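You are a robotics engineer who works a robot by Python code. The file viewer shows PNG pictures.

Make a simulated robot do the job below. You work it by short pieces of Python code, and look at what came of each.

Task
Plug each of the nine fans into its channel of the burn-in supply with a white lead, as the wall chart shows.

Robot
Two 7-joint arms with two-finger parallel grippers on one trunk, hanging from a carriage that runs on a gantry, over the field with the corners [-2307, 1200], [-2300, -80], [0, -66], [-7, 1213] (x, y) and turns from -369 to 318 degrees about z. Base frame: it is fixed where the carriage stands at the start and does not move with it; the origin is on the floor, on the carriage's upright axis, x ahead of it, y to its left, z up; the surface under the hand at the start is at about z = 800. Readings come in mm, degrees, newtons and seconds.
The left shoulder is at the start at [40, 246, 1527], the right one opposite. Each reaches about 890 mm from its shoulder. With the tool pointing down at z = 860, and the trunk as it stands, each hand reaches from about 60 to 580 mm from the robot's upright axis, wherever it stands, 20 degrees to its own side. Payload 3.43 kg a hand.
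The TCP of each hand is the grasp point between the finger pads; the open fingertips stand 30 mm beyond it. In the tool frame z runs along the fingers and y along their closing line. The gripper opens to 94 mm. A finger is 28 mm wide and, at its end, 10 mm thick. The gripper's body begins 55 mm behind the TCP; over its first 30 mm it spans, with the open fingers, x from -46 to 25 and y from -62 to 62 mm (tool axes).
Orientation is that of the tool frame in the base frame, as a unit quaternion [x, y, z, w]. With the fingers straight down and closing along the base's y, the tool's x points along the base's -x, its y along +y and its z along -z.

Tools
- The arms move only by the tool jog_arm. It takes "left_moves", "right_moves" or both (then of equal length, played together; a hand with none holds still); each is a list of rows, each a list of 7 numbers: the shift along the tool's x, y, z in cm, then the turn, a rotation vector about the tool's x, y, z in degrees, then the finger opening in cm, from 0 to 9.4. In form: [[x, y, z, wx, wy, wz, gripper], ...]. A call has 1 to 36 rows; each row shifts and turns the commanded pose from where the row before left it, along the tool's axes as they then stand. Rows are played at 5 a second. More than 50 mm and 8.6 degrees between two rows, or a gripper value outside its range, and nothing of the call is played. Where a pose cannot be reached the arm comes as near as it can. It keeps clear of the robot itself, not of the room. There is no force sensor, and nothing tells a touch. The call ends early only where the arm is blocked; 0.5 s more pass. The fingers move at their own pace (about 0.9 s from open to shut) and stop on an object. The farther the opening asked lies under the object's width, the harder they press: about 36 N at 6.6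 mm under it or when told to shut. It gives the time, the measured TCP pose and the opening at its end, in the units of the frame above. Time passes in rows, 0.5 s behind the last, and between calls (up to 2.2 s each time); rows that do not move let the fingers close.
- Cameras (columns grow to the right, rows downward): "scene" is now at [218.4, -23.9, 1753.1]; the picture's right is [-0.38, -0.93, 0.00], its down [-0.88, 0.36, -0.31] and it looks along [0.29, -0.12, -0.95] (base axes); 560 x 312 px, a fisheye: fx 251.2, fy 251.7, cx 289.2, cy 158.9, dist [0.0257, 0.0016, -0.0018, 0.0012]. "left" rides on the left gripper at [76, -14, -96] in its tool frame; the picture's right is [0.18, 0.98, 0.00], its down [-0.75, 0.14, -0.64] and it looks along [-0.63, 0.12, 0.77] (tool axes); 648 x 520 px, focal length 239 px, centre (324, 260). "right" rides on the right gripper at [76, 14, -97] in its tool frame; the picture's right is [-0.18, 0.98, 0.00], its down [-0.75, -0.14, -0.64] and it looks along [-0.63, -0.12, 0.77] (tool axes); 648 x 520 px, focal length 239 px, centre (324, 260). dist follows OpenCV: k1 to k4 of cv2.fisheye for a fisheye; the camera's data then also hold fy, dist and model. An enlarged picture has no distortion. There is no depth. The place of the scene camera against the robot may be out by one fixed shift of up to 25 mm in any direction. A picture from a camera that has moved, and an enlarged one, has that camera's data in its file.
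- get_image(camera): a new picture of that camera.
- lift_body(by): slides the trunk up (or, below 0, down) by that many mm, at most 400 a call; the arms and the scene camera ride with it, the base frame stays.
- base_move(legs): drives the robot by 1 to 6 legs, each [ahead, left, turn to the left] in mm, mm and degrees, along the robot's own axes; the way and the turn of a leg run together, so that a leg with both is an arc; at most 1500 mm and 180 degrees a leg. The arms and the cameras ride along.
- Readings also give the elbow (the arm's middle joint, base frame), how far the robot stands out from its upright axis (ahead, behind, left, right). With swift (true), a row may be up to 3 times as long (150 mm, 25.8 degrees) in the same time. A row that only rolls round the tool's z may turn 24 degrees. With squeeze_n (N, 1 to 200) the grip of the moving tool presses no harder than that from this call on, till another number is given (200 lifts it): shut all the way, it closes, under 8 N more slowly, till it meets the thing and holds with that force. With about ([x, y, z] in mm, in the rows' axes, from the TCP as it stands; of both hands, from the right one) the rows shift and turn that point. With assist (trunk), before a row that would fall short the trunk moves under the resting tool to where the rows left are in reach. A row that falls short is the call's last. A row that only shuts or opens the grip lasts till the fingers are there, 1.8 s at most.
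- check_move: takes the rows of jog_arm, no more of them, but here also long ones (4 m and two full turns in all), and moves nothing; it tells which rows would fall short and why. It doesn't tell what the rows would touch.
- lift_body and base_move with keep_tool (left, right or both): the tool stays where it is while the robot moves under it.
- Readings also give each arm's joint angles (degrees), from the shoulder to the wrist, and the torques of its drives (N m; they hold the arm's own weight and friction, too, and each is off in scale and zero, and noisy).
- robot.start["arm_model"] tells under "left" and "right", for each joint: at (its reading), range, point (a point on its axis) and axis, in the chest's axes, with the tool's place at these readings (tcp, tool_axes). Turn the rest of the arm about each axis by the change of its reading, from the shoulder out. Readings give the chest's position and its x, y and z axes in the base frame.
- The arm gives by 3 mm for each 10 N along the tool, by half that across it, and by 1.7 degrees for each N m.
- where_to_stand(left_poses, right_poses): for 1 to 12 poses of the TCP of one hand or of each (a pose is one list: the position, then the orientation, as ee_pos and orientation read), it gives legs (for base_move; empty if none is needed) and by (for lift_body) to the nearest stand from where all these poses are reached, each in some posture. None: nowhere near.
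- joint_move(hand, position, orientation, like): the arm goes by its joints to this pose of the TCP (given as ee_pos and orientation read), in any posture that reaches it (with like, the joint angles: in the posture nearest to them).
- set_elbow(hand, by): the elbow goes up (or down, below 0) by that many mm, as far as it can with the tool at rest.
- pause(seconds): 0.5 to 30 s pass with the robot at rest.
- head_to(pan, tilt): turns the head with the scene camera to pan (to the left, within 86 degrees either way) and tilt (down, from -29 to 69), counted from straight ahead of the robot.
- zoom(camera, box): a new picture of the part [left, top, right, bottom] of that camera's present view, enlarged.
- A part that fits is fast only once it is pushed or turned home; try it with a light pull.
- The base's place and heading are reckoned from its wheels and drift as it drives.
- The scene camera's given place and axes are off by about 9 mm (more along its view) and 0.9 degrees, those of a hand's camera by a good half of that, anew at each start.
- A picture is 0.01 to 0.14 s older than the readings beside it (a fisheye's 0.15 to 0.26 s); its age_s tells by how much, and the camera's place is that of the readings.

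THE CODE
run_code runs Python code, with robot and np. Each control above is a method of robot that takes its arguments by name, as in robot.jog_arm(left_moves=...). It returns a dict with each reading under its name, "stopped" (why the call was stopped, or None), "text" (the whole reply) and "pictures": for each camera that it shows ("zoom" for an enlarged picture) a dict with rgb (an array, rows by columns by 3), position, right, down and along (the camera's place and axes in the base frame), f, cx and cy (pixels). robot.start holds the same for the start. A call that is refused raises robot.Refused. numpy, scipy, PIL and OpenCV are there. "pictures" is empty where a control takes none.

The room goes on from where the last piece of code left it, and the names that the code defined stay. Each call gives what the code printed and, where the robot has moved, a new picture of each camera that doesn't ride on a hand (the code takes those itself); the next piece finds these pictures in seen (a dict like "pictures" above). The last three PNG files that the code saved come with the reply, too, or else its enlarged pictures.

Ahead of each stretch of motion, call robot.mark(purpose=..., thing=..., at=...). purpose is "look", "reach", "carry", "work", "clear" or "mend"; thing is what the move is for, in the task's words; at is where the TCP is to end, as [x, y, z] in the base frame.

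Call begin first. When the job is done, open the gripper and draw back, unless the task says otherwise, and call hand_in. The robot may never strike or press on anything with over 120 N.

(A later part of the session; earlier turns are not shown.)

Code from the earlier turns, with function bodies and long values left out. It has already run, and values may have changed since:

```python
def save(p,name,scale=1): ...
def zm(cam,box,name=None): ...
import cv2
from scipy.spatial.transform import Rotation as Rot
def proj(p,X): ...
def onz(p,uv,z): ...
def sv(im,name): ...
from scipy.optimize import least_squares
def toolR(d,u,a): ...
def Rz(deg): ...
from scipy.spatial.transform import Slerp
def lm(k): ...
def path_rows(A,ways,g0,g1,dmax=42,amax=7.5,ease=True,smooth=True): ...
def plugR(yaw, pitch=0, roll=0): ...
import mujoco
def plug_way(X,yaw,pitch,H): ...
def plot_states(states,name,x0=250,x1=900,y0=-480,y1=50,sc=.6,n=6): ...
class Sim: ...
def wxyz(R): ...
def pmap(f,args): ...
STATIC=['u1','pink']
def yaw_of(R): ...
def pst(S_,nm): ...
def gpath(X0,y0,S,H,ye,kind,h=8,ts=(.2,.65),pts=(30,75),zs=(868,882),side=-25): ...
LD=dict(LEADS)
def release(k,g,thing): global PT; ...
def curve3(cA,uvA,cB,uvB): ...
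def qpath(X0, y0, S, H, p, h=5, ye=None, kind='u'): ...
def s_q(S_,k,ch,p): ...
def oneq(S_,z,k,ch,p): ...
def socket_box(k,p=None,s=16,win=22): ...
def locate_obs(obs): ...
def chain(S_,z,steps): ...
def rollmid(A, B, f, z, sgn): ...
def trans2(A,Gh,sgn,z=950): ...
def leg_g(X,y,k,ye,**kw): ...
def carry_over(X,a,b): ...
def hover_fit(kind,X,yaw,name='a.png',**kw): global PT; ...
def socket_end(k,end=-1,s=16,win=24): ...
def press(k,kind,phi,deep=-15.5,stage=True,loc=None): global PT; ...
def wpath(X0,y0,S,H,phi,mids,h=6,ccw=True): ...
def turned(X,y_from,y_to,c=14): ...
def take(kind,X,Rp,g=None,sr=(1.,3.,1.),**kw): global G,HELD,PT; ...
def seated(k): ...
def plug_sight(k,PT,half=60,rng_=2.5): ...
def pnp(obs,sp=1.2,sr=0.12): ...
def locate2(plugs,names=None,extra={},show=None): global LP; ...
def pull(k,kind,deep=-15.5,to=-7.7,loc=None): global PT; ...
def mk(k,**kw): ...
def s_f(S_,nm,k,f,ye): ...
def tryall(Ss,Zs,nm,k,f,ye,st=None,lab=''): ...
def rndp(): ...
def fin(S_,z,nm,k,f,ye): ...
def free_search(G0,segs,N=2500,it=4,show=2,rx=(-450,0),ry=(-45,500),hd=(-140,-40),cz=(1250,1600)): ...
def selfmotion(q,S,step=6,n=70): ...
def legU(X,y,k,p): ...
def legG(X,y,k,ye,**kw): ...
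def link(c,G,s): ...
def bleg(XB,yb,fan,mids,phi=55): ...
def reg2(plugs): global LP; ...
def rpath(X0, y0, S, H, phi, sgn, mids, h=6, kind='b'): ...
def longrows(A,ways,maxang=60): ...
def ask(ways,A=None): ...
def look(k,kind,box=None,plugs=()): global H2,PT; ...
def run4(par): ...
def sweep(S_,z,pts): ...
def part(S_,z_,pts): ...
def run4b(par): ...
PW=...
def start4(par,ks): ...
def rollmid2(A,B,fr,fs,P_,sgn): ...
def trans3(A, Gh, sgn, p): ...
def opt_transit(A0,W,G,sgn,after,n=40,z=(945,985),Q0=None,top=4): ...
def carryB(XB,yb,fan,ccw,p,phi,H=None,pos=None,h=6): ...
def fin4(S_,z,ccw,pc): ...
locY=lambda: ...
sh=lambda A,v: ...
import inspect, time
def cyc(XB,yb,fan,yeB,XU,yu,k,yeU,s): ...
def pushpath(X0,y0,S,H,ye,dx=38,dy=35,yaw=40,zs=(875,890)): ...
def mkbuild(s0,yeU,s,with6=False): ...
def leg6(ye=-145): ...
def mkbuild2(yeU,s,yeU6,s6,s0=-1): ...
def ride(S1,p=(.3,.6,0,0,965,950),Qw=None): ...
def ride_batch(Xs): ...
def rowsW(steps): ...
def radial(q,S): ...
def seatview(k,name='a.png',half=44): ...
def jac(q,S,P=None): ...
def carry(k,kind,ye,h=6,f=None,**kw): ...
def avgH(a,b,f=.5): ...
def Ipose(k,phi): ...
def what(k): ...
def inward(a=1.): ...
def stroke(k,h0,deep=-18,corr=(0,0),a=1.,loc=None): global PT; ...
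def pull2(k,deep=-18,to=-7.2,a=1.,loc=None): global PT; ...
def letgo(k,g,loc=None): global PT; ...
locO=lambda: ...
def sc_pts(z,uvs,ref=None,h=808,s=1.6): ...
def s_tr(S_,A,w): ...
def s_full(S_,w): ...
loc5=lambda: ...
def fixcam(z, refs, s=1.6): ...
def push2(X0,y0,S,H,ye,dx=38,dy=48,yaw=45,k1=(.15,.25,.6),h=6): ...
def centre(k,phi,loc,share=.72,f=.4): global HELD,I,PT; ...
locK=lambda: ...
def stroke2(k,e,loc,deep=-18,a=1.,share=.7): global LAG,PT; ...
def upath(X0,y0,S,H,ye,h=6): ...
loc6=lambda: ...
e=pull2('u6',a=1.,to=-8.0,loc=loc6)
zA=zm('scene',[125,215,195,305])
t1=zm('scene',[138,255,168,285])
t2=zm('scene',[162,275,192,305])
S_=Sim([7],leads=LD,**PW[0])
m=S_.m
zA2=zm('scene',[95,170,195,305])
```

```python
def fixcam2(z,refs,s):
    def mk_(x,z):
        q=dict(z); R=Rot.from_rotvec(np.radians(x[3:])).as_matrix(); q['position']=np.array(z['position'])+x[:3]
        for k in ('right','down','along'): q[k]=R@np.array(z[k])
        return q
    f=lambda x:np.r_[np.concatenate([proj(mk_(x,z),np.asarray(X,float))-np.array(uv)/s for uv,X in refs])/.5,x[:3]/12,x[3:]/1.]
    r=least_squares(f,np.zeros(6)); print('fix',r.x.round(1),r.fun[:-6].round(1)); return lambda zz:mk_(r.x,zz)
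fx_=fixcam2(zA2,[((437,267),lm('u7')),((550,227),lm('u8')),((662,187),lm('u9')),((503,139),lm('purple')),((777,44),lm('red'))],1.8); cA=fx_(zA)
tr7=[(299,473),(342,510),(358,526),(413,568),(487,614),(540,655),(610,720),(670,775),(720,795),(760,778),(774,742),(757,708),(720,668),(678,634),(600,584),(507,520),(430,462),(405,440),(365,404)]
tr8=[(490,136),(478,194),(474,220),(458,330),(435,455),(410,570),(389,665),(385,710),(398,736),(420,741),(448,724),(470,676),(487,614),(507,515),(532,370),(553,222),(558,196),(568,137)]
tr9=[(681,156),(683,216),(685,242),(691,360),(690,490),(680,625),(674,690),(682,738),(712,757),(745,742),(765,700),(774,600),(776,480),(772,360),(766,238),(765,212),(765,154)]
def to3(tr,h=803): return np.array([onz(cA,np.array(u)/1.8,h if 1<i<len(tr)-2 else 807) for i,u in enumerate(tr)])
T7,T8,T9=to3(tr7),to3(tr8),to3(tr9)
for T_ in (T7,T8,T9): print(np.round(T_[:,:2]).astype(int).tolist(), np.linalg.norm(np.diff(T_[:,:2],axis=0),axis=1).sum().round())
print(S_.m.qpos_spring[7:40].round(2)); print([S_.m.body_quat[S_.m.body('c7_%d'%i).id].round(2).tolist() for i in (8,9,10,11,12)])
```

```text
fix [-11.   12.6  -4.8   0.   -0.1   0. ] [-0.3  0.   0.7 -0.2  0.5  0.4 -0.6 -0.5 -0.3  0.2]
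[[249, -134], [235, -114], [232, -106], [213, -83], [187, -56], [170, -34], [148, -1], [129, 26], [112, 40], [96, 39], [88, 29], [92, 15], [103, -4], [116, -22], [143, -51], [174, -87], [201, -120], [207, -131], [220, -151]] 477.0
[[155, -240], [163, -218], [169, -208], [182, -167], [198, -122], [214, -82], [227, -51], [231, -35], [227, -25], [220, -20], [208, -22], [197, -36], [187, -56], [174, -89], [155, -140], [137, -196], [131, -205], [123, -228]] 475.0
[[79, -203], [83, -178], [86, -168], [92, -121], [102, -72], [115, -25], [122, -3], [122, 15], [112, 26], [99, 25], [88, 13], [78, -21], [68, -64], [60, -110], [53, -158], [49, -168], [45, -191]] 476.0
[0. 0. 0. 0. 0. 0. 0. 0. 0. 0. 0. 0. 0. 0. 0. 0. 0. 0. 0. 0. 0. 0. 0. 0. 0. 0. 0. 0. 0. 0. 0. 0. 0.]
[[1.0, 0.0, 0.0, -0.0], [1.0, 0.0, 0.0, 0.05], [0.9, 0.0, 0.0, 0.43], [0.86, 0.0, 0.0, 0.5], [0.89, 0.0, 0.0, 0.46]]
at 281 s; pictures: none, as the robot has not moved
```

```python
from scipy.interpolate import CubicSpline
def yawd(a,b): d=a-b; return np.degrees(np.arctan2(d[0],-d[1]))
for k,T_ in ((7,T7),(8,T8),(9,T9)): LD[k]=(T_[0,:2].tolist(),yawd(T_[0],T_[2]),T_[-1,:2].tolist(),yawd(T_[-1],T_[-3])); print(k,np.round(LD[k][0]),round(LD[k][1]),np.round(LD[k][2]),round(LD[k][3]))
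OVER={7:[(201,-120),(174,-87),(116,-22),(213,-83)],8:[(187,-56)],9:[(90,14)]}
TR={7:T7,8:T8,9:T9}
def set_shape(S_,k,T_,over=(),zfun=None):
    m,d=S_.m,S_.d; P=T_[:,:2]; s=np.r_[0,np.cumsum(np.linalg.norm(np.diff(P,axis=0),axis=1))]; cs=CubicSpline(s,P,bc_type='natural'); D=cs(np.linspace(0,s[-1],2000)); sd=np.r_[0,np.cumsum(np.linalg.norm(np.diff(D,axis=0),axis=1))]
    z=801.9+3.8*np.exp(-(np.maximum(sd-34,0)/28)**2)+4.2*np.exp(-(np.maximum(sd[-1]-sd-45,0)/28)**2)
    for o in over: s0=sd[np.linalg.norm(D-o,axis=1).argmin()]; z=np.maximum(z,801.9+5*np.exp(-((sd-s0)/24)**4))
    D=np.c_[D,z]; ids=[m.body('c%d_%d'%(k,i)).id for i in range(S_.n)]; l=np.linalg.norm(m.body_pos[ids[1]])*1000
    at=lambda t:np.array([np.interp(t,sd,D[:,j]) for j in range(3)]); nodes=np.array([at(t) for t in np.linspace(34,sd[-1]-34,S_.n+1)])
    ub=m.body('u%d'%k).id; a=m.jnt_qposadr[m.body_jntadr[ub]]; Rp=plugR(yawd(D[0],nodes[0])); d.qpos[a:a+3]=np.r_[D[0,:2],805.6]/1000; d.qpos[a+3:a+7]=wxyz(Rp)
    for i,b in enumerate(ids):
        x=nodes[i+1]-nodes[i] if i<S_.n-1 else np.r_[(D[-1]-nodes[i])[:2],0]; x/=np.linalg.norm(x); y=np.cross([0,0,1],x); y/=np.linalg.norm(y); Rw=np.c_[x,y,np.cross(x,y)]
        Rb=Rot.from_quat(np.roll(m.body_quat[b],-1)).as_matrix(); a=m.jnt_qposadr[m.body_jntadr[b]]; d.qpos[a:a+3]=Rot.from_matrix((Rp@Rb).T@Rw).as_euler('YZX'); Rp=Rw
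    d.qvel[:]=0; mujoco.mj_forward(m,d)
STATIC[:]=['u1','pink','u2','blue','u3','white','u4','yellow','u5','orange','u6','black']
def mk3(p):
    S_=Sim([7,8,9],leads=LD,Lc=406,**p)
    for k in (7,8,9): set_shape(S_,k,TR[k],OVER[k])
    S_.wait(.6); return S_
t0=time.time(); S3=[mk3(p) for p in PW]; Z3=[s.snap() for s in S3]; print(time.time()-t0)
def crossings(S_):
    st_={k:S_.state(k)[0] for k in S_.ks}; out=[]
    for a in S_.ks:
        for b in S_.ks:
            if a>=b: continue
            A,B=st_[a],st_[b]
            for i in range(len(A)-1):
                for j in range(len(B)-1):
                    M=np.c_[(A[i+1]-A[i])[:2],-(B[j+1]-B[j])[:2]]
                    if abs(np.linalg.det(M))<1e-6: continue
                    t,u=np.linalg.solve(M,(B[j]-A[i])[:2])
                    if 0<=t<1 and 0<=u<1: out.append('%d.%d%s%d.%d'%(a,i,'>' if A[i,2]+t*(A[i+1,2]-A[i,2])>B[j,2]+u*(B[j+1,2]-B[j,2]) else '<',b,j))
    return out
for s in S3: print(crossings(s),[pst(s,e+str(k)) for k in (7,8,9) for e in 'ub'])
plot_states({j:s.states() for j,s in enumerate(S3)},'p.png',x0=-80,x1=520,y1=80,n=4,sc=.7)
```

```text
7 [ 249. -134.] 32 [ 220. -151.] 32
8 [ 155. -240.] -24 [ 123. -228.] -24
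9 [  79. -203.] -11 [  45. -191.] -14
11.13970398902893
['7.2>8.8', '7.4<8.14', '7.20>8.16', '7.22>8.6', '7.13<9.13', '7.15>9.9'] ['u7 [249, -134, 805] y32 p0 r0', 'b7 [220, -150, 806] y33 p0 r0', 'u8 [155, -240, 805] y-24 p0 r0', 'b8 [123, -227, 806] y-24 p0 r0', 'u9 [79, -203, 805] y-10 p0 r0', 'b9 [45, -191, 806] y-14 p0 r0']
['7.2>8.8', '7.4<8.14', '7.20>8.16', '7.22>8.6', '7.13<9.13', '7.15>9.9'] ['u7 [249, -134, 805] y32 p0 r0', 'b7 [220, -150, 806] y33 p0 r0', 'u8 [155, -240, 805] y-24 p0 r0', 'b8 [123, -227, 806] y-24 p0 r0', 'u9 [79, -203, 805] y-10 p0 r0', 'b9 [45, -191, 806] y-14 p0 r0']
['7.2>8.8', '7.4<8.14', '7.20>8.16', '7.22>8.6', '7.13<9.13', '7.15>9.9'] ['u7 [249, -134, 805] y32 p0 r0', 'b7 [220, -150, 806] y33 p0 r0', 'u8 [155, -240, 805] y-23 p0 r0', 'b8 [123, -227, 806] y-24 p0 r0', 'u9 [79, -203, 805] y-10 p0 r0', 'b9 [45, -191, 806] y-14 p0 r0']
['7.2>8.8', '7.4<8.14', '7.20>8.16', '7.22>8.6', '7.13<9.13', '7.15>9.9'] ['u7 [249, -134, 805] y32 p0 r0', 'b7 [220, -150, 806] y33 p0 r0', 'u8 [155, -240, 805] y-23 p0 r0', 'b8 [123, -227, 806] y-24 p0 r0', 'u9 [79, -203, 805] y-10 p0 r0', 'b9 [45, -191, 806] y-14 p0 r0']
at 281 s; pictures: p.png
```

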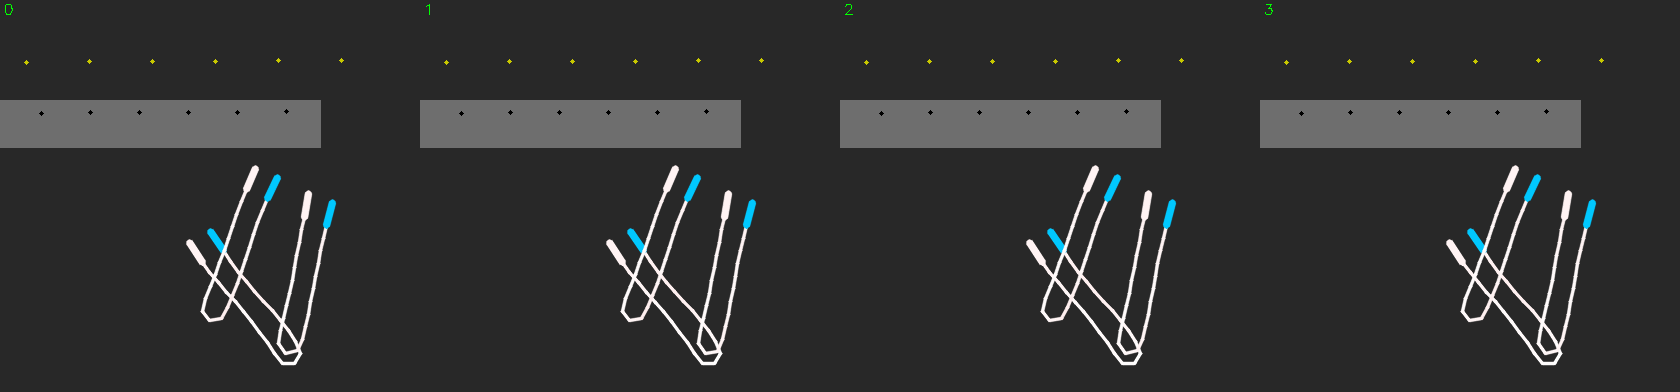

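```python
def try3(Zs,f,*a,lab='',st=None,js=(0,1,2,3),Ss=None):
    Ss=Ss or S3
    def one(j):
        S_=Ss[j]; S_.restore(Zs[j]); r=f(S_,*a)
        return r,S_.states(),S_.snap(),[pst(S_,e+str(k)) for k in S_.ks for e in 'ub' if not S_.d.eq_active[S_.m.equality(e+str(k)).id]],crossings(S_)
    rs=pmap(one,[(j,) for j in js]); out={}
    for j,r in zip(js,rs):
        print(lab,j,r[0],r[3],r[4]); out[j]=r[2]
        if st is not None: st['%s %d'%(lab,j)]=r[1]
    return out
t0=time.time(); st={}; js=(0,1)
gp=lambda ye,kind:(lambda X0,y0,S,H:gpath(X0,y0,S,H,ye,kind,zs=(875,890)))
Za=try3(Z3,s_f,'b7','green',gp(-145,'b'),-145,lab='B7 green cw',st=st,js=js); print(time.time()-t0)
Zb_=try3(Z3,s_f,'u7','u7',gp(-90,'u'),-90,lab='U7 u7 cw',st=st,js=js)
Zc=try3(Z3,s_f,'b9','green',gp(-145,'b'),-145,lab='B9 green cw',st=st,js=js)
Zd=try3(Z3,s_f,'b8','green',gp(-145,'b'),-145,lab='B8 green cw',st=st,js=js); print(time.time()-t0)
plot_states(st,'p.png',x0=-80,x1=520,y1=80,n=4,sc=.7)
```

```text
B7 green cw 0 111.4 ['u7 [246, -144, 808] y-146 p17 r89', 'u8 [154, -240, 805] y-24 p0 r0', 'b8 [124, -225, 806] y-57 p1 r0', 'u9 [70, -201, 805] y-36 p0 r0', 'b9 [45, -183, 806] y-70 p1 r0'] ['7.0>8.16', '7.0>9.11', '8.4<9.7', '8.5<9.14', '8.16<9.11', '8.17<9.9']
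B7 green cw 1 112.4 ['u7 [247, -142, 808] y-144 p30 r134', 'u8 [154, -240, 805] y-24 p0 r0', 'b8 [124, -225, 806] y-58 p1 r0', 'u9 [70, -200, 805] y-38 p0 r0', 'b9 [45, -186, 806] y-69 p1 r0'] ['7.0>8.16', '7.1>9.10', '8.4<9.7', '8.5<9.14', '8.16<9.10', '8.16<9.11']
18.76161503791809
U7 u7 cw 0 138.5 ['b7 [221, -153, 806] y76 p2 r0', 'u8 [155, -240, 805] y-22 p0 r0', 'b8 [122, -226, 806] y-26 p0 r0', 'u9 [78, -203, 805] y-12 p0 r0', 'b9 [40, -185, 806] y-48 p0 r0'] ['7.15>8.7', '7.16<8.16', '7.21>8.19', '7.23>8.4', '7.17<9.8', '7.19>9.6', '8.13>9.11', '8.16>9.9']
U7 u7 cw 1 138.6 ['b7 [221, -155, 806] y65 p1 r0', 'u8 [155, -240, 805] y-21 p0 r0', 'b8 [121, -225, 806] y-29 p0 r0', 'u9 [78, -203, 805] y-12 p0 r0', 'b9 [43, -186, 806] y-52 p0 r0'] ['7.15>8.7', '7.16<8.15', '7.22>8.19', '7.23>8.4', '7.16<9.9', '7.20>9.6', '8.14>9.10', '8.14>9.11']
B9 green cw 0 175.4 ['u7 [250, -134, 805] y33 p0 r0', 'b7 [213, -154, 806] y149 p0 r0', 'u8 [155, -240, 805] y-23 p0 r0', 'b8 [124, -228, 806] y-24 p0 r0', 'u9 [97, -193, 807] y-100 p5 r-8'] ['7.2>8.7', '7.4<8.15', '7.18>8.23', '7.20>8.0', '7.18>9.1', '7.20<9.3', '8.0<9.3', '8.23<9.1']
B9 green cw 1 177.3 ['u7 [250, -134, 805] y36 p0 r0', 'b7 [214, -154, 806] y148 p3 r0', 'u8 [155, -240, 805] y-23 p0 r0', 'b8 [135, -233, 806] y-26 p0 r-89', 'u9 [118, -193, 805] y-113 p11 r0'] ['7.2>8.7', '7.3<8.16', '7.19>8.23', '7.20>8.0', '7.20<9.1', '8.0<9.2', '8.23<9.0']
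B8 green cw 0 183.5 ['u7 [260, -155, 810] y137 p0 r51', 'b7 [267, -194, 806] y55 p23 r-82', 'u8 [151, -234, 805] y-42 p0 r0', 'u9 [79, -203, 805] y-11 p0 r0', 'b9 [42, -189, 806] y-20 p0 r0'] ['7.1<8.4', '7.3>8.2', '7.11<9.6', '7.14>9.5']
B8 green cw 1 165.9 ['u7 [255, -149, 805] y144 p0 r0', 'b7 [272, -186, 806] y38 p16 r-179', 'u8 [152, -236, 805] y-38 p0 r0', 'u9 [79, -203, 805] y-11 p0 r0', 'b9 [44, -189, 806] y-27 p0 r0'] ['7.2<8.3', '7.3>8.2', '7.10<9.4', '7.11>9.19', '7.13>9.18', '7.14>9.5']
92.79691290855408
at 281 s; pictures: p.png
```

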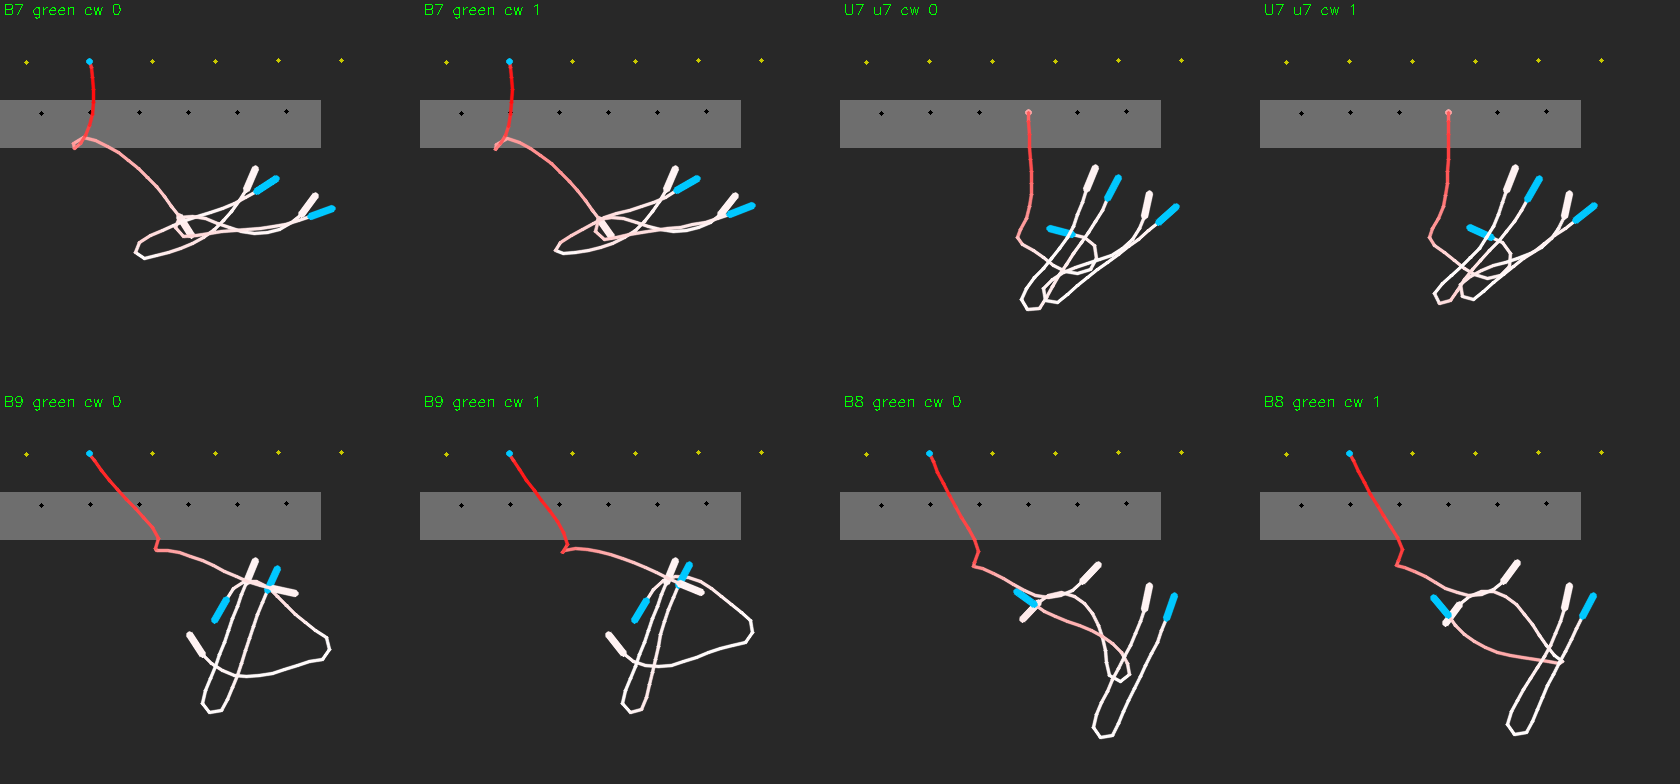

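```python
def lift_ways(X0,y0,H,top,zt=1290,pt=0,yt=None,mid=None):
    yt=y0 if yt is None else yt; X0=np.asarray(X0,float); mid=mid or (X0[:2]*.35+np.array(top)*.65).tolist()+[980]
    return [plug_way(X0+[0,0,26],y0,2,H),plug_way(mid,y0+(yt-y0)*.35,pt*.35,H),plug_way([*top,zt],yt,pt,H)]
def s_lift(S_,nm,*a):
    S_.take(nm); X0,R0=S_.plug(nm); S_.move(lift_ways(X0,yaw_of(R0),S_.H,*a),settle=.8,dmax=35); return ''
t0=time.time(); st={}; js=(0,1); ZL_={}
for top in ((130,-30),(180,-60),(240,-120),(90,10)):
    ZL_[top]=try3(Z3,s_lift,'b7',top,lab=str(top),st=st,js=js)
print(time.time()-t0)
plot_states(st,'p.png',x0=-80,x1=520,y1=80,n=4,sc=.7)
```

```text
(130, -30) 0  ['u7 [96, -45, 893] y7 p77 r-67', 'u8 [157, -238, 805] y1 p0 r0', 'b8 [122, -222, 806] y12 p0 r0', 'u9 [90, -151, 805] y-3 p0 r0', 'b9 [64, -144, 806] y-18 p0 r0'] ['7.23>8.13', '7.1>9.18', '7.22>9.16', '7.23>9.6']
(130, -30) 1  ['u7 [101, -11, 892] y23 p81 r-115', 'u8 [150, -216, 805] y14 p0 r0', 'b8 [123, -227, 806] y1 p0 r0', 'u9 [91, -148, 805] y-34 p0 r0', 'b9 [59, -138, 806] y-24 p0 r0'] ['7.23>8.12', '7.23>9.17', '8.6<9.3', '8.10>9.16', '8.14>9.18', '8.18<9.2']
(180, -60) 0  ['u7 [118, 63, 895] y-169 p81 r15', 'u8 [153, -219, 805] y-5 p0 r0', 'b8 [122, -225, 806] y-14 p0 r0', 'u9 [119, -118, 805] y-62 p0 r0', 'b9 [86, -116, 806] y-50 p0 r0'] ['7.22>8.13', '7.23>9.18', '8.6<9.2', '8.9>9.18', '8.15>9.20', '8.17<9.1']
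(180, -60) 1  ['u7 [162, -57, 883] y78 p81 r-169', 'u8 [154, -223, 805] y4 p13 r0', 'b8 [122, -230, 806] y-10 p20 r0', 'u9 [114, -141, 802] y-10 p69 r0', 'b9 [95, -120, 806] y-23 p20 r0'] ['7.0<8.12', '7.2>8.10', '7.1<9.8', '7.12>9.18', '7.21>9.15', '7.23>9.9', '8.9<9.8', '8.11<9.8']
(240, -120) 0  ['u7 [213, -84, 882] y89 p79 r-119', 'u8 [157, -231, 805] y-15 p1 r0', 'b8 [124, -227, 806] y-30 p3 r0', 'u9 [115, -175, 805] y-56 p24 r0', 'b9 [84, -161, 806] y-61 p0 r0'] ['7.0<8.11', '7.3>8.10', '7.23>9.16', '8.4<9.3', '8.6>9.18', '8.15>9.18', '8.19<9.2']
(240, -120) 1  ['u7 [208, -80, 882] y23 p80 r157', 'u8 [156, -233, 805] y-13 p0 r0', 'b8 [125, -226, 806] y-37 p0 r0', 'u9 [120, -169, 805] y-56 p17 r0', 'b9 [109, -140, 806] y-61 p0 r0'] ['7.2>8.9', '7.21>8.10', '7.21>8.12', '7.22>9.18', '7.23>9.6', '8.4<9.3', '8.7>9.19', '8.13>9.18', '8.18<9.3']
(90, 10) 0  ['u7 [45, 17, 887] y-6 p82 r-76', 'u8 [160, -239, 805] y-2 p0 r0', 'b8 [122, -227, 806] y4 p0 r0', 'u9 [83, -136, 805] y-4 p0 r0', 'b9 [52, -131, 806] y-4 p0 r0'] ['7.22>9.14']
(90, 10) 1  ['u7 [93, -49, 894] y39 p68 r-108', 'u8 [147, -210, 805] y22 p2 r0', 'b8 [122, -229, 806] y10 p19 r0', 'u9 [84, -137, 803] y0 p56 r0', 'b9 [50, -140, 806] y-13 p9 r0'] ['7.0>8.10', '7.0<8.12', '7.0<9.7', '7.5>9.16', '7.23>9.12', '8.9<9.7', '8.11<9.8']
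33.68101119995117
at 281 s; pictures: p.png
```

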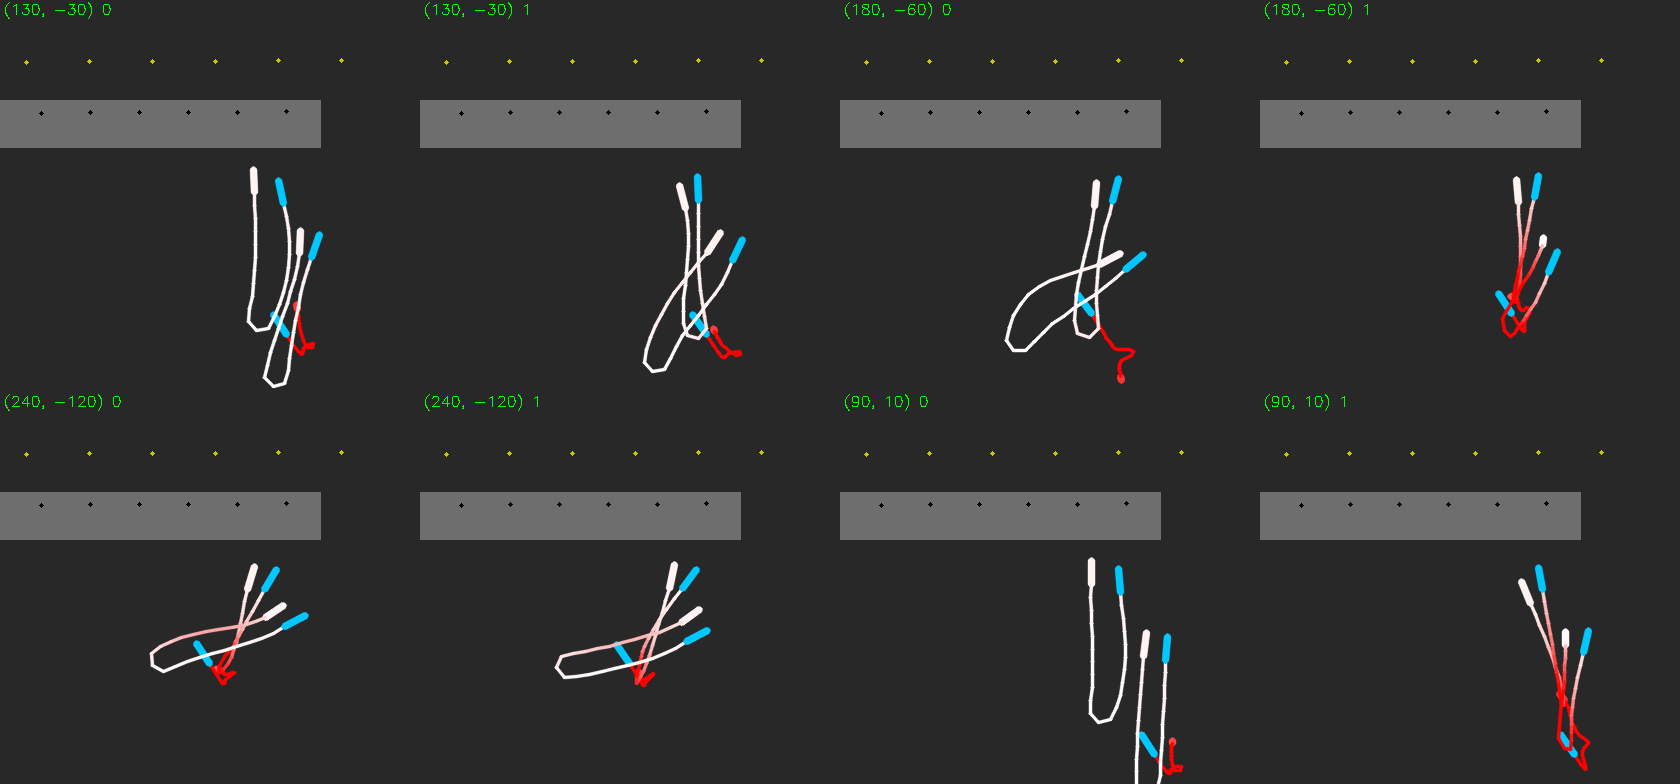

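```python
m=S3[0].m; e=m.equality('b7'); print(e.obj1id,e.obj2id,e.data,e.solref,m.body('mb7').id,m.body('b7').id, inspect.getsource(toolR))
for j in (0,): 
    S3[j].restore(Z3[j]); print(np.round(S3[j].state(7)[0]).astype(int).tolist())
```

```text
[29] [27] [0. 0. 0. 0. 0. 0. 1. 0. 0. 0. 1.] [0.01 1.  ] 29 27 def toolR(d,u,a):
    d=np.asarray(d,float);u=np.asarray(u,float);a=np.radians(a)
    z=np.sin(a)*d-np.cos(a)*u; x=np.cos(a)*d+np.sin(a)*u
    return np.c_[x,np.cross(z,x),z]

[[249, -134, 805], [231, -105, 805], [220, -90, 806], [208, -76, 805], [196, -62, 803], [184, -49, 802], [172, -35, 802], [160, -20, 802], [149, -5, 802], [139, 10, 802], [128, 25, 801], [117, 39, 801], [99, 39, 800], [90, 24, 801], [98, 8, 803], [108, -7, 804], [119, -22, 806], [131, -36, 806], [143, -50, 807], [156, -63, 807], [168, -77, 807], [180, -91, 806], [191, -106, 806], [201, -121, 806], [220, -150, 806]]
at 281 s; pictures: none, as the robot has not moved
```

```python
def cable_grab(S_,k,i):
    m=S_.m; e=m.equality('b%d'%k).id; nm='c%d_%d'%(k,i); m.eq_obj2id[e]=m.body(nm).id; X,R=S_.plug(nm); S_.setm('mb%d'%k,X,R); S_.d.eq_active[e]=1; return X,R
def cable_let(S_,k):
    m=S_.m; e=m.equality('b%d'%k).id; S_.d.eq_active[e]=0; m.eq_obj2id[e]=m.body('b%d'%k).id
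def cable_move(S_,k,A,ways,settle=.4,**kw):
    _,pl=path_rows(A,ways,0,0,**{**dict(dmax=30,amax=8),**kw}); P,T=A
    for Pn,Tn in pl:
        ns=20; Ts=Slerp([0,1],Rot.from_matrix([T,Tn]))(np.arange(1,ns+1)/ns).as_matrix()
        for i in range(ns): S_.setm('mb%d'%k,P+(Pn-P)*(i+1)/ns,Ts[i]); mujoco.mj_step(S_.m,S_.d,5)
        P,T=Pn,Tn
    S_.wait(settle); return P,T
d7=plugR(35)[:,0]; w7=plugR(35)[:,1]
def s_tip(S_,steps,i=11):
    S_.sethand(np.array([0,500,1500.]),np.eye(3)); X,R=cable_grab(S_,7,i)
    ws=[(X+np.array(dp,float),Rz(yw)@Rot.from_rotvec(w7*np.radians(pt)).as_matrix()@R) for dp,pt,yw in steps]
    cable_move(S_,7,(X,R),ws,settle=.8); r=S_.states(); cable_let(S_,7); return ''
t0=time.time(); st={}; js=(0,1,2,3)
for lab,steps in (('up',[((10,-15,60),15,0),((40,-60,180),55,0),((60,-90,330),85,0)]),('back',[((0,10,60),15,0),((-10,50,170),45,0),((-10,70,320),80,0)]),('y',[((0,30,50),10,-5),((10,110,140),30,-20),((30,170,260),60,-30)])):
    try3(Z3,s_tip,steps,lab=lab,st=st,js=js)
print(time.time()-t0)
plot_states(st,'p.png',x0=-80,x1=420,y1=250,y0=-330,n=6,sc=.6)
```

```text
up 0  ['u7 [165, -83, 902] y25 p71 r-2', 'b7 [157, -103, 909] y43 p76 r2', 'u8 [157, -239, 805] y3 p8 r0', 'b8 [123, -215, 804] y-2 p47 r0', 'u9 [79, -203, 805] y-24 p21 r0', 'b9 [43, -191, 805] y-42 p34 r0'] ['7.0>8.9', '7.0<8.13', '7.22>8.14', '7.23>8.7', '7.21>9.10', '7.22<9.11', '8.14<9.10', '8.14<9.11']
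up 1  ['u7 [165, -75, 900] y75 p84 r9', 'b7 [157, -109, 911] y42 p75 r3', 'u8 [155, -230, 805] y2 p24 r0', 'b8 [122, -229, 805] y-7 p37 r0', 'u9 [79, -203, 805] y-27 p21 r0', 'b9 [43, -191, 805] y-43 p38 r0'] ['7.0<8.12', '7.2>8.10', '7.22>8.14', '7.23>8.7', '7.21>9.10', '7.21<9.11', '8.8<9.10', '8.8<9.11', '8.14<9.10', '8.14<9.11']
up 2  ['u7 [166, -69, 900] y36 p77 r-14', 'b7 [160, -94, 908] y53 p78 r-9', 'u8 [158, -239, 805] y1 p8 r0', 'b8 [125, -204, 804] y-4 p53 r0', 'u9 [79, -202, 805] y-23 p3 r0', 'b9 [45, -190, 806] y-45 p19 r0'] ['7.0>8.10', '7.0<8.13', '7.21>8.14', '7.23>8.8', '7.18>9.9', '7.23<9.12', '8.9<9.11', '8.9<9.12', '8.14<9.11', '8.15<9.13']
up 3  ['u7 [169, -82, 901] y62 p80 r16', 'b7 [153, -118, 913] y39 p73 r0', 'u8 [155, -233, 805] y3 p23 r0', 'b8 [135, -227, 804] y2 p42 r-89', 'u9 [85, -186, 804] y-32 p38 r0', 'b9 [43, -191, 804] y-42 p45 r0'] ['7.1<8.12', '7.2>8.10', '7.22>8.14', '7.23>8.7', '7.21>9.9', '7.21<9.11']
back 0  ['u7 [104, 53, 896] y41 p67 r-9', 'b7 [106, 33, 907] y39 p68 r67', 'u8 [125, -113, 805] y13 p6 r0', 'b8 [103, -121, 806] y6 p20 r0', 'u9 [80, -113, 805] y1 p15 r0', 'b9 [54, -118, 805] y-15 p23 r0'] ['7.0>8.10', '7.0<8.12', '7.22>8.9', '7.22>8.13', '7.22>9.10', '7.23<9.12', '8.7<9.13', '8.9<9.10', '8.13<9.10', '8.15<9.14']
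back 1  ['u7 [105, 60, 895] y48 p69 r-18', 'b7 [102, 33, 907] y36 p68 r65', 'u8 [123, -110, 805] y11 p11 r0', 'b8 [95, -107, 805] y7 p25 r0', 'u9 [78, -114, 805] y2 p16 r0', 'b9 [53, -119, 805] y-15 p25 r0'] ['7.0>8.10', '7.0<8.12', '7.22>8.8', '7.22>8.14', '7.22>9.10', '7.23<9.12', '8.7<9.12', '8.9<9.11', '8.14<9.10', '8.17<9.15']
back 2  ['u7 [110, 45, 898] y19 p69 r-3', 'b7 [94, 135, 899] y158 p76 r134', 'u8 [130, -122, 805] y9 p3 r0', 'b8 [106, -132, 806] y2 p18 r0', 'u9 [80, -126, 805] y-2 p0 r0', 'b9 [52, -133, 806] y0 p0 r0'] ['7.0<8.12']
back 3  ['u7 [111, 70, 893] y68 p76 r32', 'b7 [97, 43, 904] y56 p74 r23', 'u8 [117, -87, 805] y11 p16 r0', 'b8 [87, -91, 805] y2 p28 r0', 'u9 [72, -75, 805] y0 p28 r0', 'b9 [45, -93, 805] y-10 p38 r0'] ['7.1>8.10', '7.1<8.12', '7.22>8.14', '7.23>8.8', '7.21>9.9', '7.21<9.11']
y 0  ['u7 [142, 135, 844] y68 p68 r33', 'b7 [117, 119, 856] y-2 p83 r0', 'u8 [132, -55, 805] y2 p0 r0', 'b8 [107, -61, 806] y0 p8 r0', 'u9 [88, -61, 805] y-5 p3 r0', 'b9 [67, -67, 806] y-18 p14 r0'] ['7.1>8.10', '7.1<8.12', '7.21>8.13', '7.21>9.11', '8.8<9.13', '8.9<9.11', '8.13<9.10', '8.18<9.17']
y 1  ['u7 [142, 135, 844] y69 p68 r36', 'b7 [118, 118, 857] y0 p82 r1', 'u8 [133, -56, 805] y2 p0 r0', 'b8 [106, -61, 806] y0 p10 r0', 'u9 [88, -63, 805] y-5 p4 r0', 'b9 [68, -67, 806] y-18 p15 r0'] ['7.1>8.10', '7.1<8.12', '7.21>8.13', '7.21>9.11', '8.8<9.13', '8.9<9.12', '8.13<9.11', '8.18<9.17']
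y 2  ['u7 [139, 139, 842] y75 p71 r24', 'b7 [116, 117, 856] y-18 p78 r-31', 'u8 [134, -55, 805] y2 p0 r0', 'b8 [111, -61, 806] y2 p8 r0', 'u9 [92, -64, 805] y-4 p2 r0', 'b9 [72, -67, 806] y-18 p10 r0'] ['7.1>8.10', '7.1<8.12', '7.20>8.12', '7.21>9.11', '8.7<9.15', '8.9<9.11', '8.13<9.11', '8.19<9.18']
y 3  ['u7 [148, 128, 847] y61 p65 r43', 'b7 [122, 108, 859] y14 p71 r-11', 'u8 [126, -56, 805] y-1 p0 r0', 'b8 [98, -63, 806] y-3 p8 r0', 'u9 [83, -52, 805] y-8 p1 r0', 'b9 [67, -63, 806] y-10 p16 r-90'] ['7.1>8.10', '7.1<8.12', '7.21>8.13', '7.21>9.10', '7.23<9.12', '8.12<9.11', '8.15<9.14']
68.55870223045349
at 281 s; pictures: p.png
```

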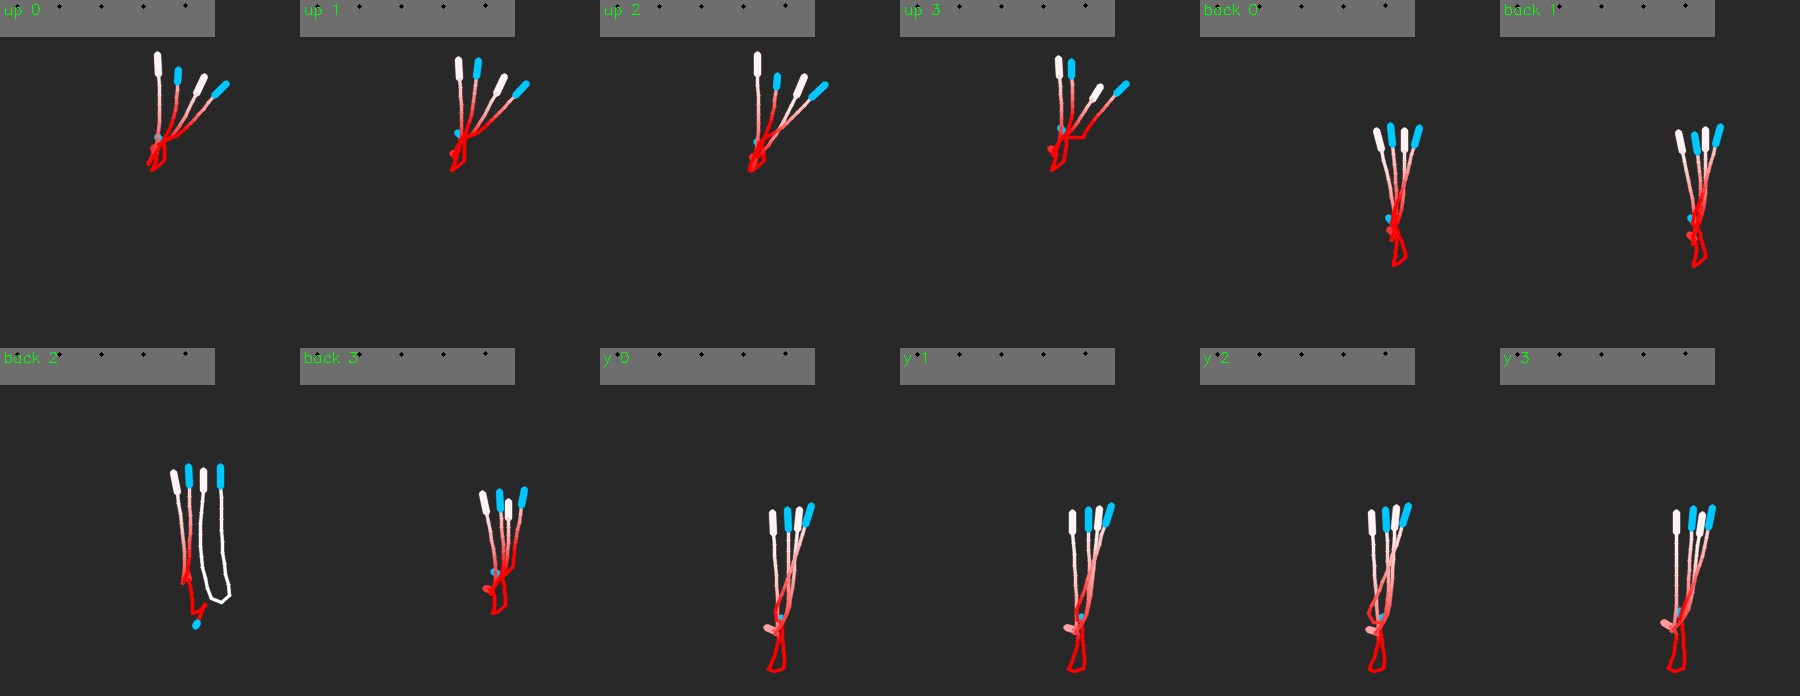

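```python
def via(pts,ye=-145,h=6):
    # pts: (x,y,z,yaw,pitch)
    def f(X0,y0,S,H):
        E=np.r_[S[:2],S[2]+9.36+h]
        return [plug_way(np.asarray(X0)+[0,0,24],y0,4,H)]+[plug_way(p[:3],p[3],p[4],H) for p in pts]+[plug_way(E+[-6,10,16],ye+3,90,H),plug_way(E,ye,90,H)]
    return f
VAR={'direct':[(270,-215,880,0,30),(350,-320,915,-85,75)],
 'high':[(250,-170,960,0,30),(340,-300,1010,-85,75)],
 'wide':[(330,-150,880,20,20),(500,-190,910,-30,50),(450,-300,940,-100,80)],
 'widehigh':[(300,-130,960,20,20),(460,-170,1060,-30,50),(430,-300,1000,-100,80)]}
t0=time.time(); st={}; ZV={}
for lab,pts in VAR.items(): ZV[lab]=try3(Z3,s_f,'b7','green',via(pts),-145,lab=lab,st=st)
print(time.time()-t0)
plot_states(st,'p.png',x0=-30,x1=600,y1=40,y0=-430,n=4,sc=.7)
```

```text
direct 0 107.7 ['u7 [246, -141, 808] y-146 p36 r133', 'u8 [155, -240, 805] y-24 p0 r0', 'b8 [124, -225, 806] y-57 p0 r0', 'u9 [69, -200, 805] y-40 p0 r0', 'b9 [44, -183, 806] y-71 p1 r0'] ['7.1>8.16', '7.1>9.10', '8.4<9.7', '8.5<9.15', '8.16<9.10', '8.16<9.11']
direct 1 143.0 ['u7 [254, -142, 805] y-149 p10 r-179', 'u8 [154, -240, 806] y-26 p0 r0', 'b8 [124, -225, 806] y-58 p0 r0', 'u9 [68, -198, 805] y-52 p0 r0', 'b9 [49, -183, 806] y-75 p0 r0'] ['7.0>8.16', '7.0<9.13', '7.1>9.10', '8.3<9.7', '8.5<9.15', '8.15<9.11', '8.18<9.8']
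direct 2 130.9 ['u7 [255, -143, 805] y-160 p10 r179', 'u8 [154, -240, 805] y-24 p0 r0', 'b8 [123, -226, 806] y-57 p1 r0', 'u9 [66, -198, 805] y-55 p0 r0', 'b9 [47, -182, 806] y-77 p0 r0'] ['7.0>8.16', '7.1>9.10', '7.1<9.12', '8.3<9.16', '8.4<9.7', '8.17<9.9', '8.18<9.14']
direct 3 273.9 ['u7 [252, -140, 805] y-144 p46 r169', 'u8 [154, -240, 805] y-24 p0 r0', 'b8 [125, -224, 806] y-63 p3 r0', 'u9 [66, -199, 805] y-46 p0 r0', 'b9 [46, -184, 806] y-71 p0 r0'] ['7.0>8.16', '7.1>9.10', '8.3<9.7', '8.6<9.14', '8.16<9.10', '8.16<9.11']
high 0 277.4 ['u7 [254, -142, 805] y-151 p8 r-179', 'u8 [154, -240, 806] y-24 p0 r0', 'b8 [124, -225, 806] y-57 p0 r0', 'u9 [66, -197, 805] y-52 p0 r0', 'b9 [47, -182, 806] y-75 p0 r0'] ['7.0>8.16', '7.0<9.13', '7.1>9.10', '8.3<9.6', '8.4<9.15', '8.15<9.11', '8.18<9.8']
high 1 277.0 ['u7 [253, -139, 805] y-156 p34 r179', 'u8 [154, -240, 805] y-24 p0 r0', 'b8 [124, -225, 806] y-57 p0 r0', 'u9 [69, -200, 805] y-42 p0 r0', 'b9 [48, -185, 806] y-70 p0 r0'] ['7.0>8.16', '7.0<9.13', '7.1>9.10', '8.4<9.7', '8.5<9.15', '8.16<9.10', '8.16<9.11']
high 2 148.7 ['u7 [252, -138, 802] y-143 p67 r179', 'u8 [154, -240, 805] y-24 p0 r0', 'b8 [124, -226, 806] y-55 p0 r0', 'u9 [86, -201, 805] y-114 p11 r0', 'b9 [95, -189, 806] y-116 p9 r0'] ['7.1>8.16', '7.9<9.12', '7.10>9.11', '8.0<9.3', '8.0<9.20', '8.23<9.1', '8.23<9.21']
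high 3 221.6 ['u7 [254, -142, 805] y-151 p5 r-179', 'u8 [154, -239, 805] y-26 p0 r0', 'b8 [126, -224, 806] y-63 p2 r0', 'u9 [66, -198, 805] y-53 p0 r0', 'b9 [49, -181, 806] y-77 p0 r0'] ['7.0<8.7', '7.0>8.16', '7.0<9.13', '7.1>9.10', '8.3<9.6', '8.5<9.14', '8.15<9.11', '8.18<9.9']
wide 0 138.2 ['u7 [253, -136, 808] y-140 p0 r-90', 'u8 [154, -240, 805] y-24 p0 r0', 'b8 [123, -225, 806] y-53 p0 r0', 'u9 [72, -199, 805] y-48 p0 r0', 'b9 [53, -173, 806] y-80 p0 r0'] ['7.0>8.15', '7.0<9.13', '7.1>9.10', '8.4<9.6', '8.5<9.15', '8.15<9.11', '8.18<9.8']
wide 1 92.3 ['u7 [252, -142, 805] y-157 p3 r179', 'u8 [154, -240, 805] y-24 p0 r0', 'b8 [115, -217, 806] y-61 p0 r0', 'u9 [118, -189, 805] y-95 p5 r0', 'b9 [129, -164, 806] y-118 p3 r0'] ['7.0>8.16', '7.5<9.14', '7.7>9.11', '8.1<9.2', '8.2<9.21', '8.21<9.22', '8.22<9.1']
wide 2 134.2 ['u7 [252, -137, 808] y-137 p0 r-89', 'u8 [155, -240, 805] y-23 p0 r0', 'b8 [121, -225, 806] y-48 p0 r0', 'u9 [74, -202, 805] y-46 p0 r0', 'b9 [52, -168, 806] y-83 p0 r0'] ['7.0>8.15', '7.0<9.13', '7.1>9.10', '8.3<9.6', '8.5<9.15', '8.15<9.11', '8.19<9.7']
wide 3 158.9 ['u7 [257, -142, 805] y-132 p11 r-179', 'u8 [155, -240, 806] y-26 p0 r0', 'b8 [128, -227, 808] y-62 p0 r-32', 'u9 [80, -198, 805] y-74 p0 r0', 'b9 [91, -167, 806] y-80 p0 r0'] ['7.0>8.15', '7.0<9.14', '7.2>9.11', '8.2<9.5', '8.5<9.17', '8.15<9.14', '8.18<9.7']
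widehigh 0 150.4 ['u7 [264, -120, 805] y-110 p0 r0', 'u8 [155, -240, 805] y-24 p0 r0', 'b8 [117, -220, 806] y-49 p0 r0', 'u9 [136, -175, 805] y-65 p0 r0', 'b9 [143, -143, 806] y-64 p0 r0'] ['7.1>8.13', '7.1>9.8', '8.4<9.3', '8.15<9.6']
widehigh 1 154.8 ['u7 [262, -123, 805] y-108 p1 r0', 'u8 [154, -239, 805] y-25 p0 r0', 'b8 [116, -217, 806] y-56 p0 r0', 'u9 [197, -151, 810] y-86 p-4 r-7', 'b9 [218, -117, 806] y-75 p0 r0'] ['7.1>8.13', '7.2>9.5', '8.4<9.0', '8.16<9.2']
widehigh 2 144.2 ['u7 [262, -126, 806] y-118 p6 r5', 'u8 [155, -240, 805] y-24 p0 r0', 'b8 [115, -216, 806] y-55 p0 r0', 'u9 [209, -144, 809] y-92 p0 r1', 'b9 [229, -107, 806] y-82 p0 r89'] ['7.0>8.14', '7.1>9.4', '8.5<9.0', '8.16<9.1']
widehigh 3 169.1 ['u7 [261, -132, 808] y-115 p8 r-90', 'u8 [155, -240, 805] y-22 p0 r0', 'b8 [132, -234, 806] y-34 p0 r-90', 'u9 [97, -191, 805] y-63 p0 r0', 'b9 [94, -158, 806] y-76 p0 r0'] ['7.1>8.14', '7.1>9.10', '8.3<9.4', '8.7<9.16', '8.12<9.12', '8.19<9.5']
169.7506923675537
at 281 s; pictures: p.png
```

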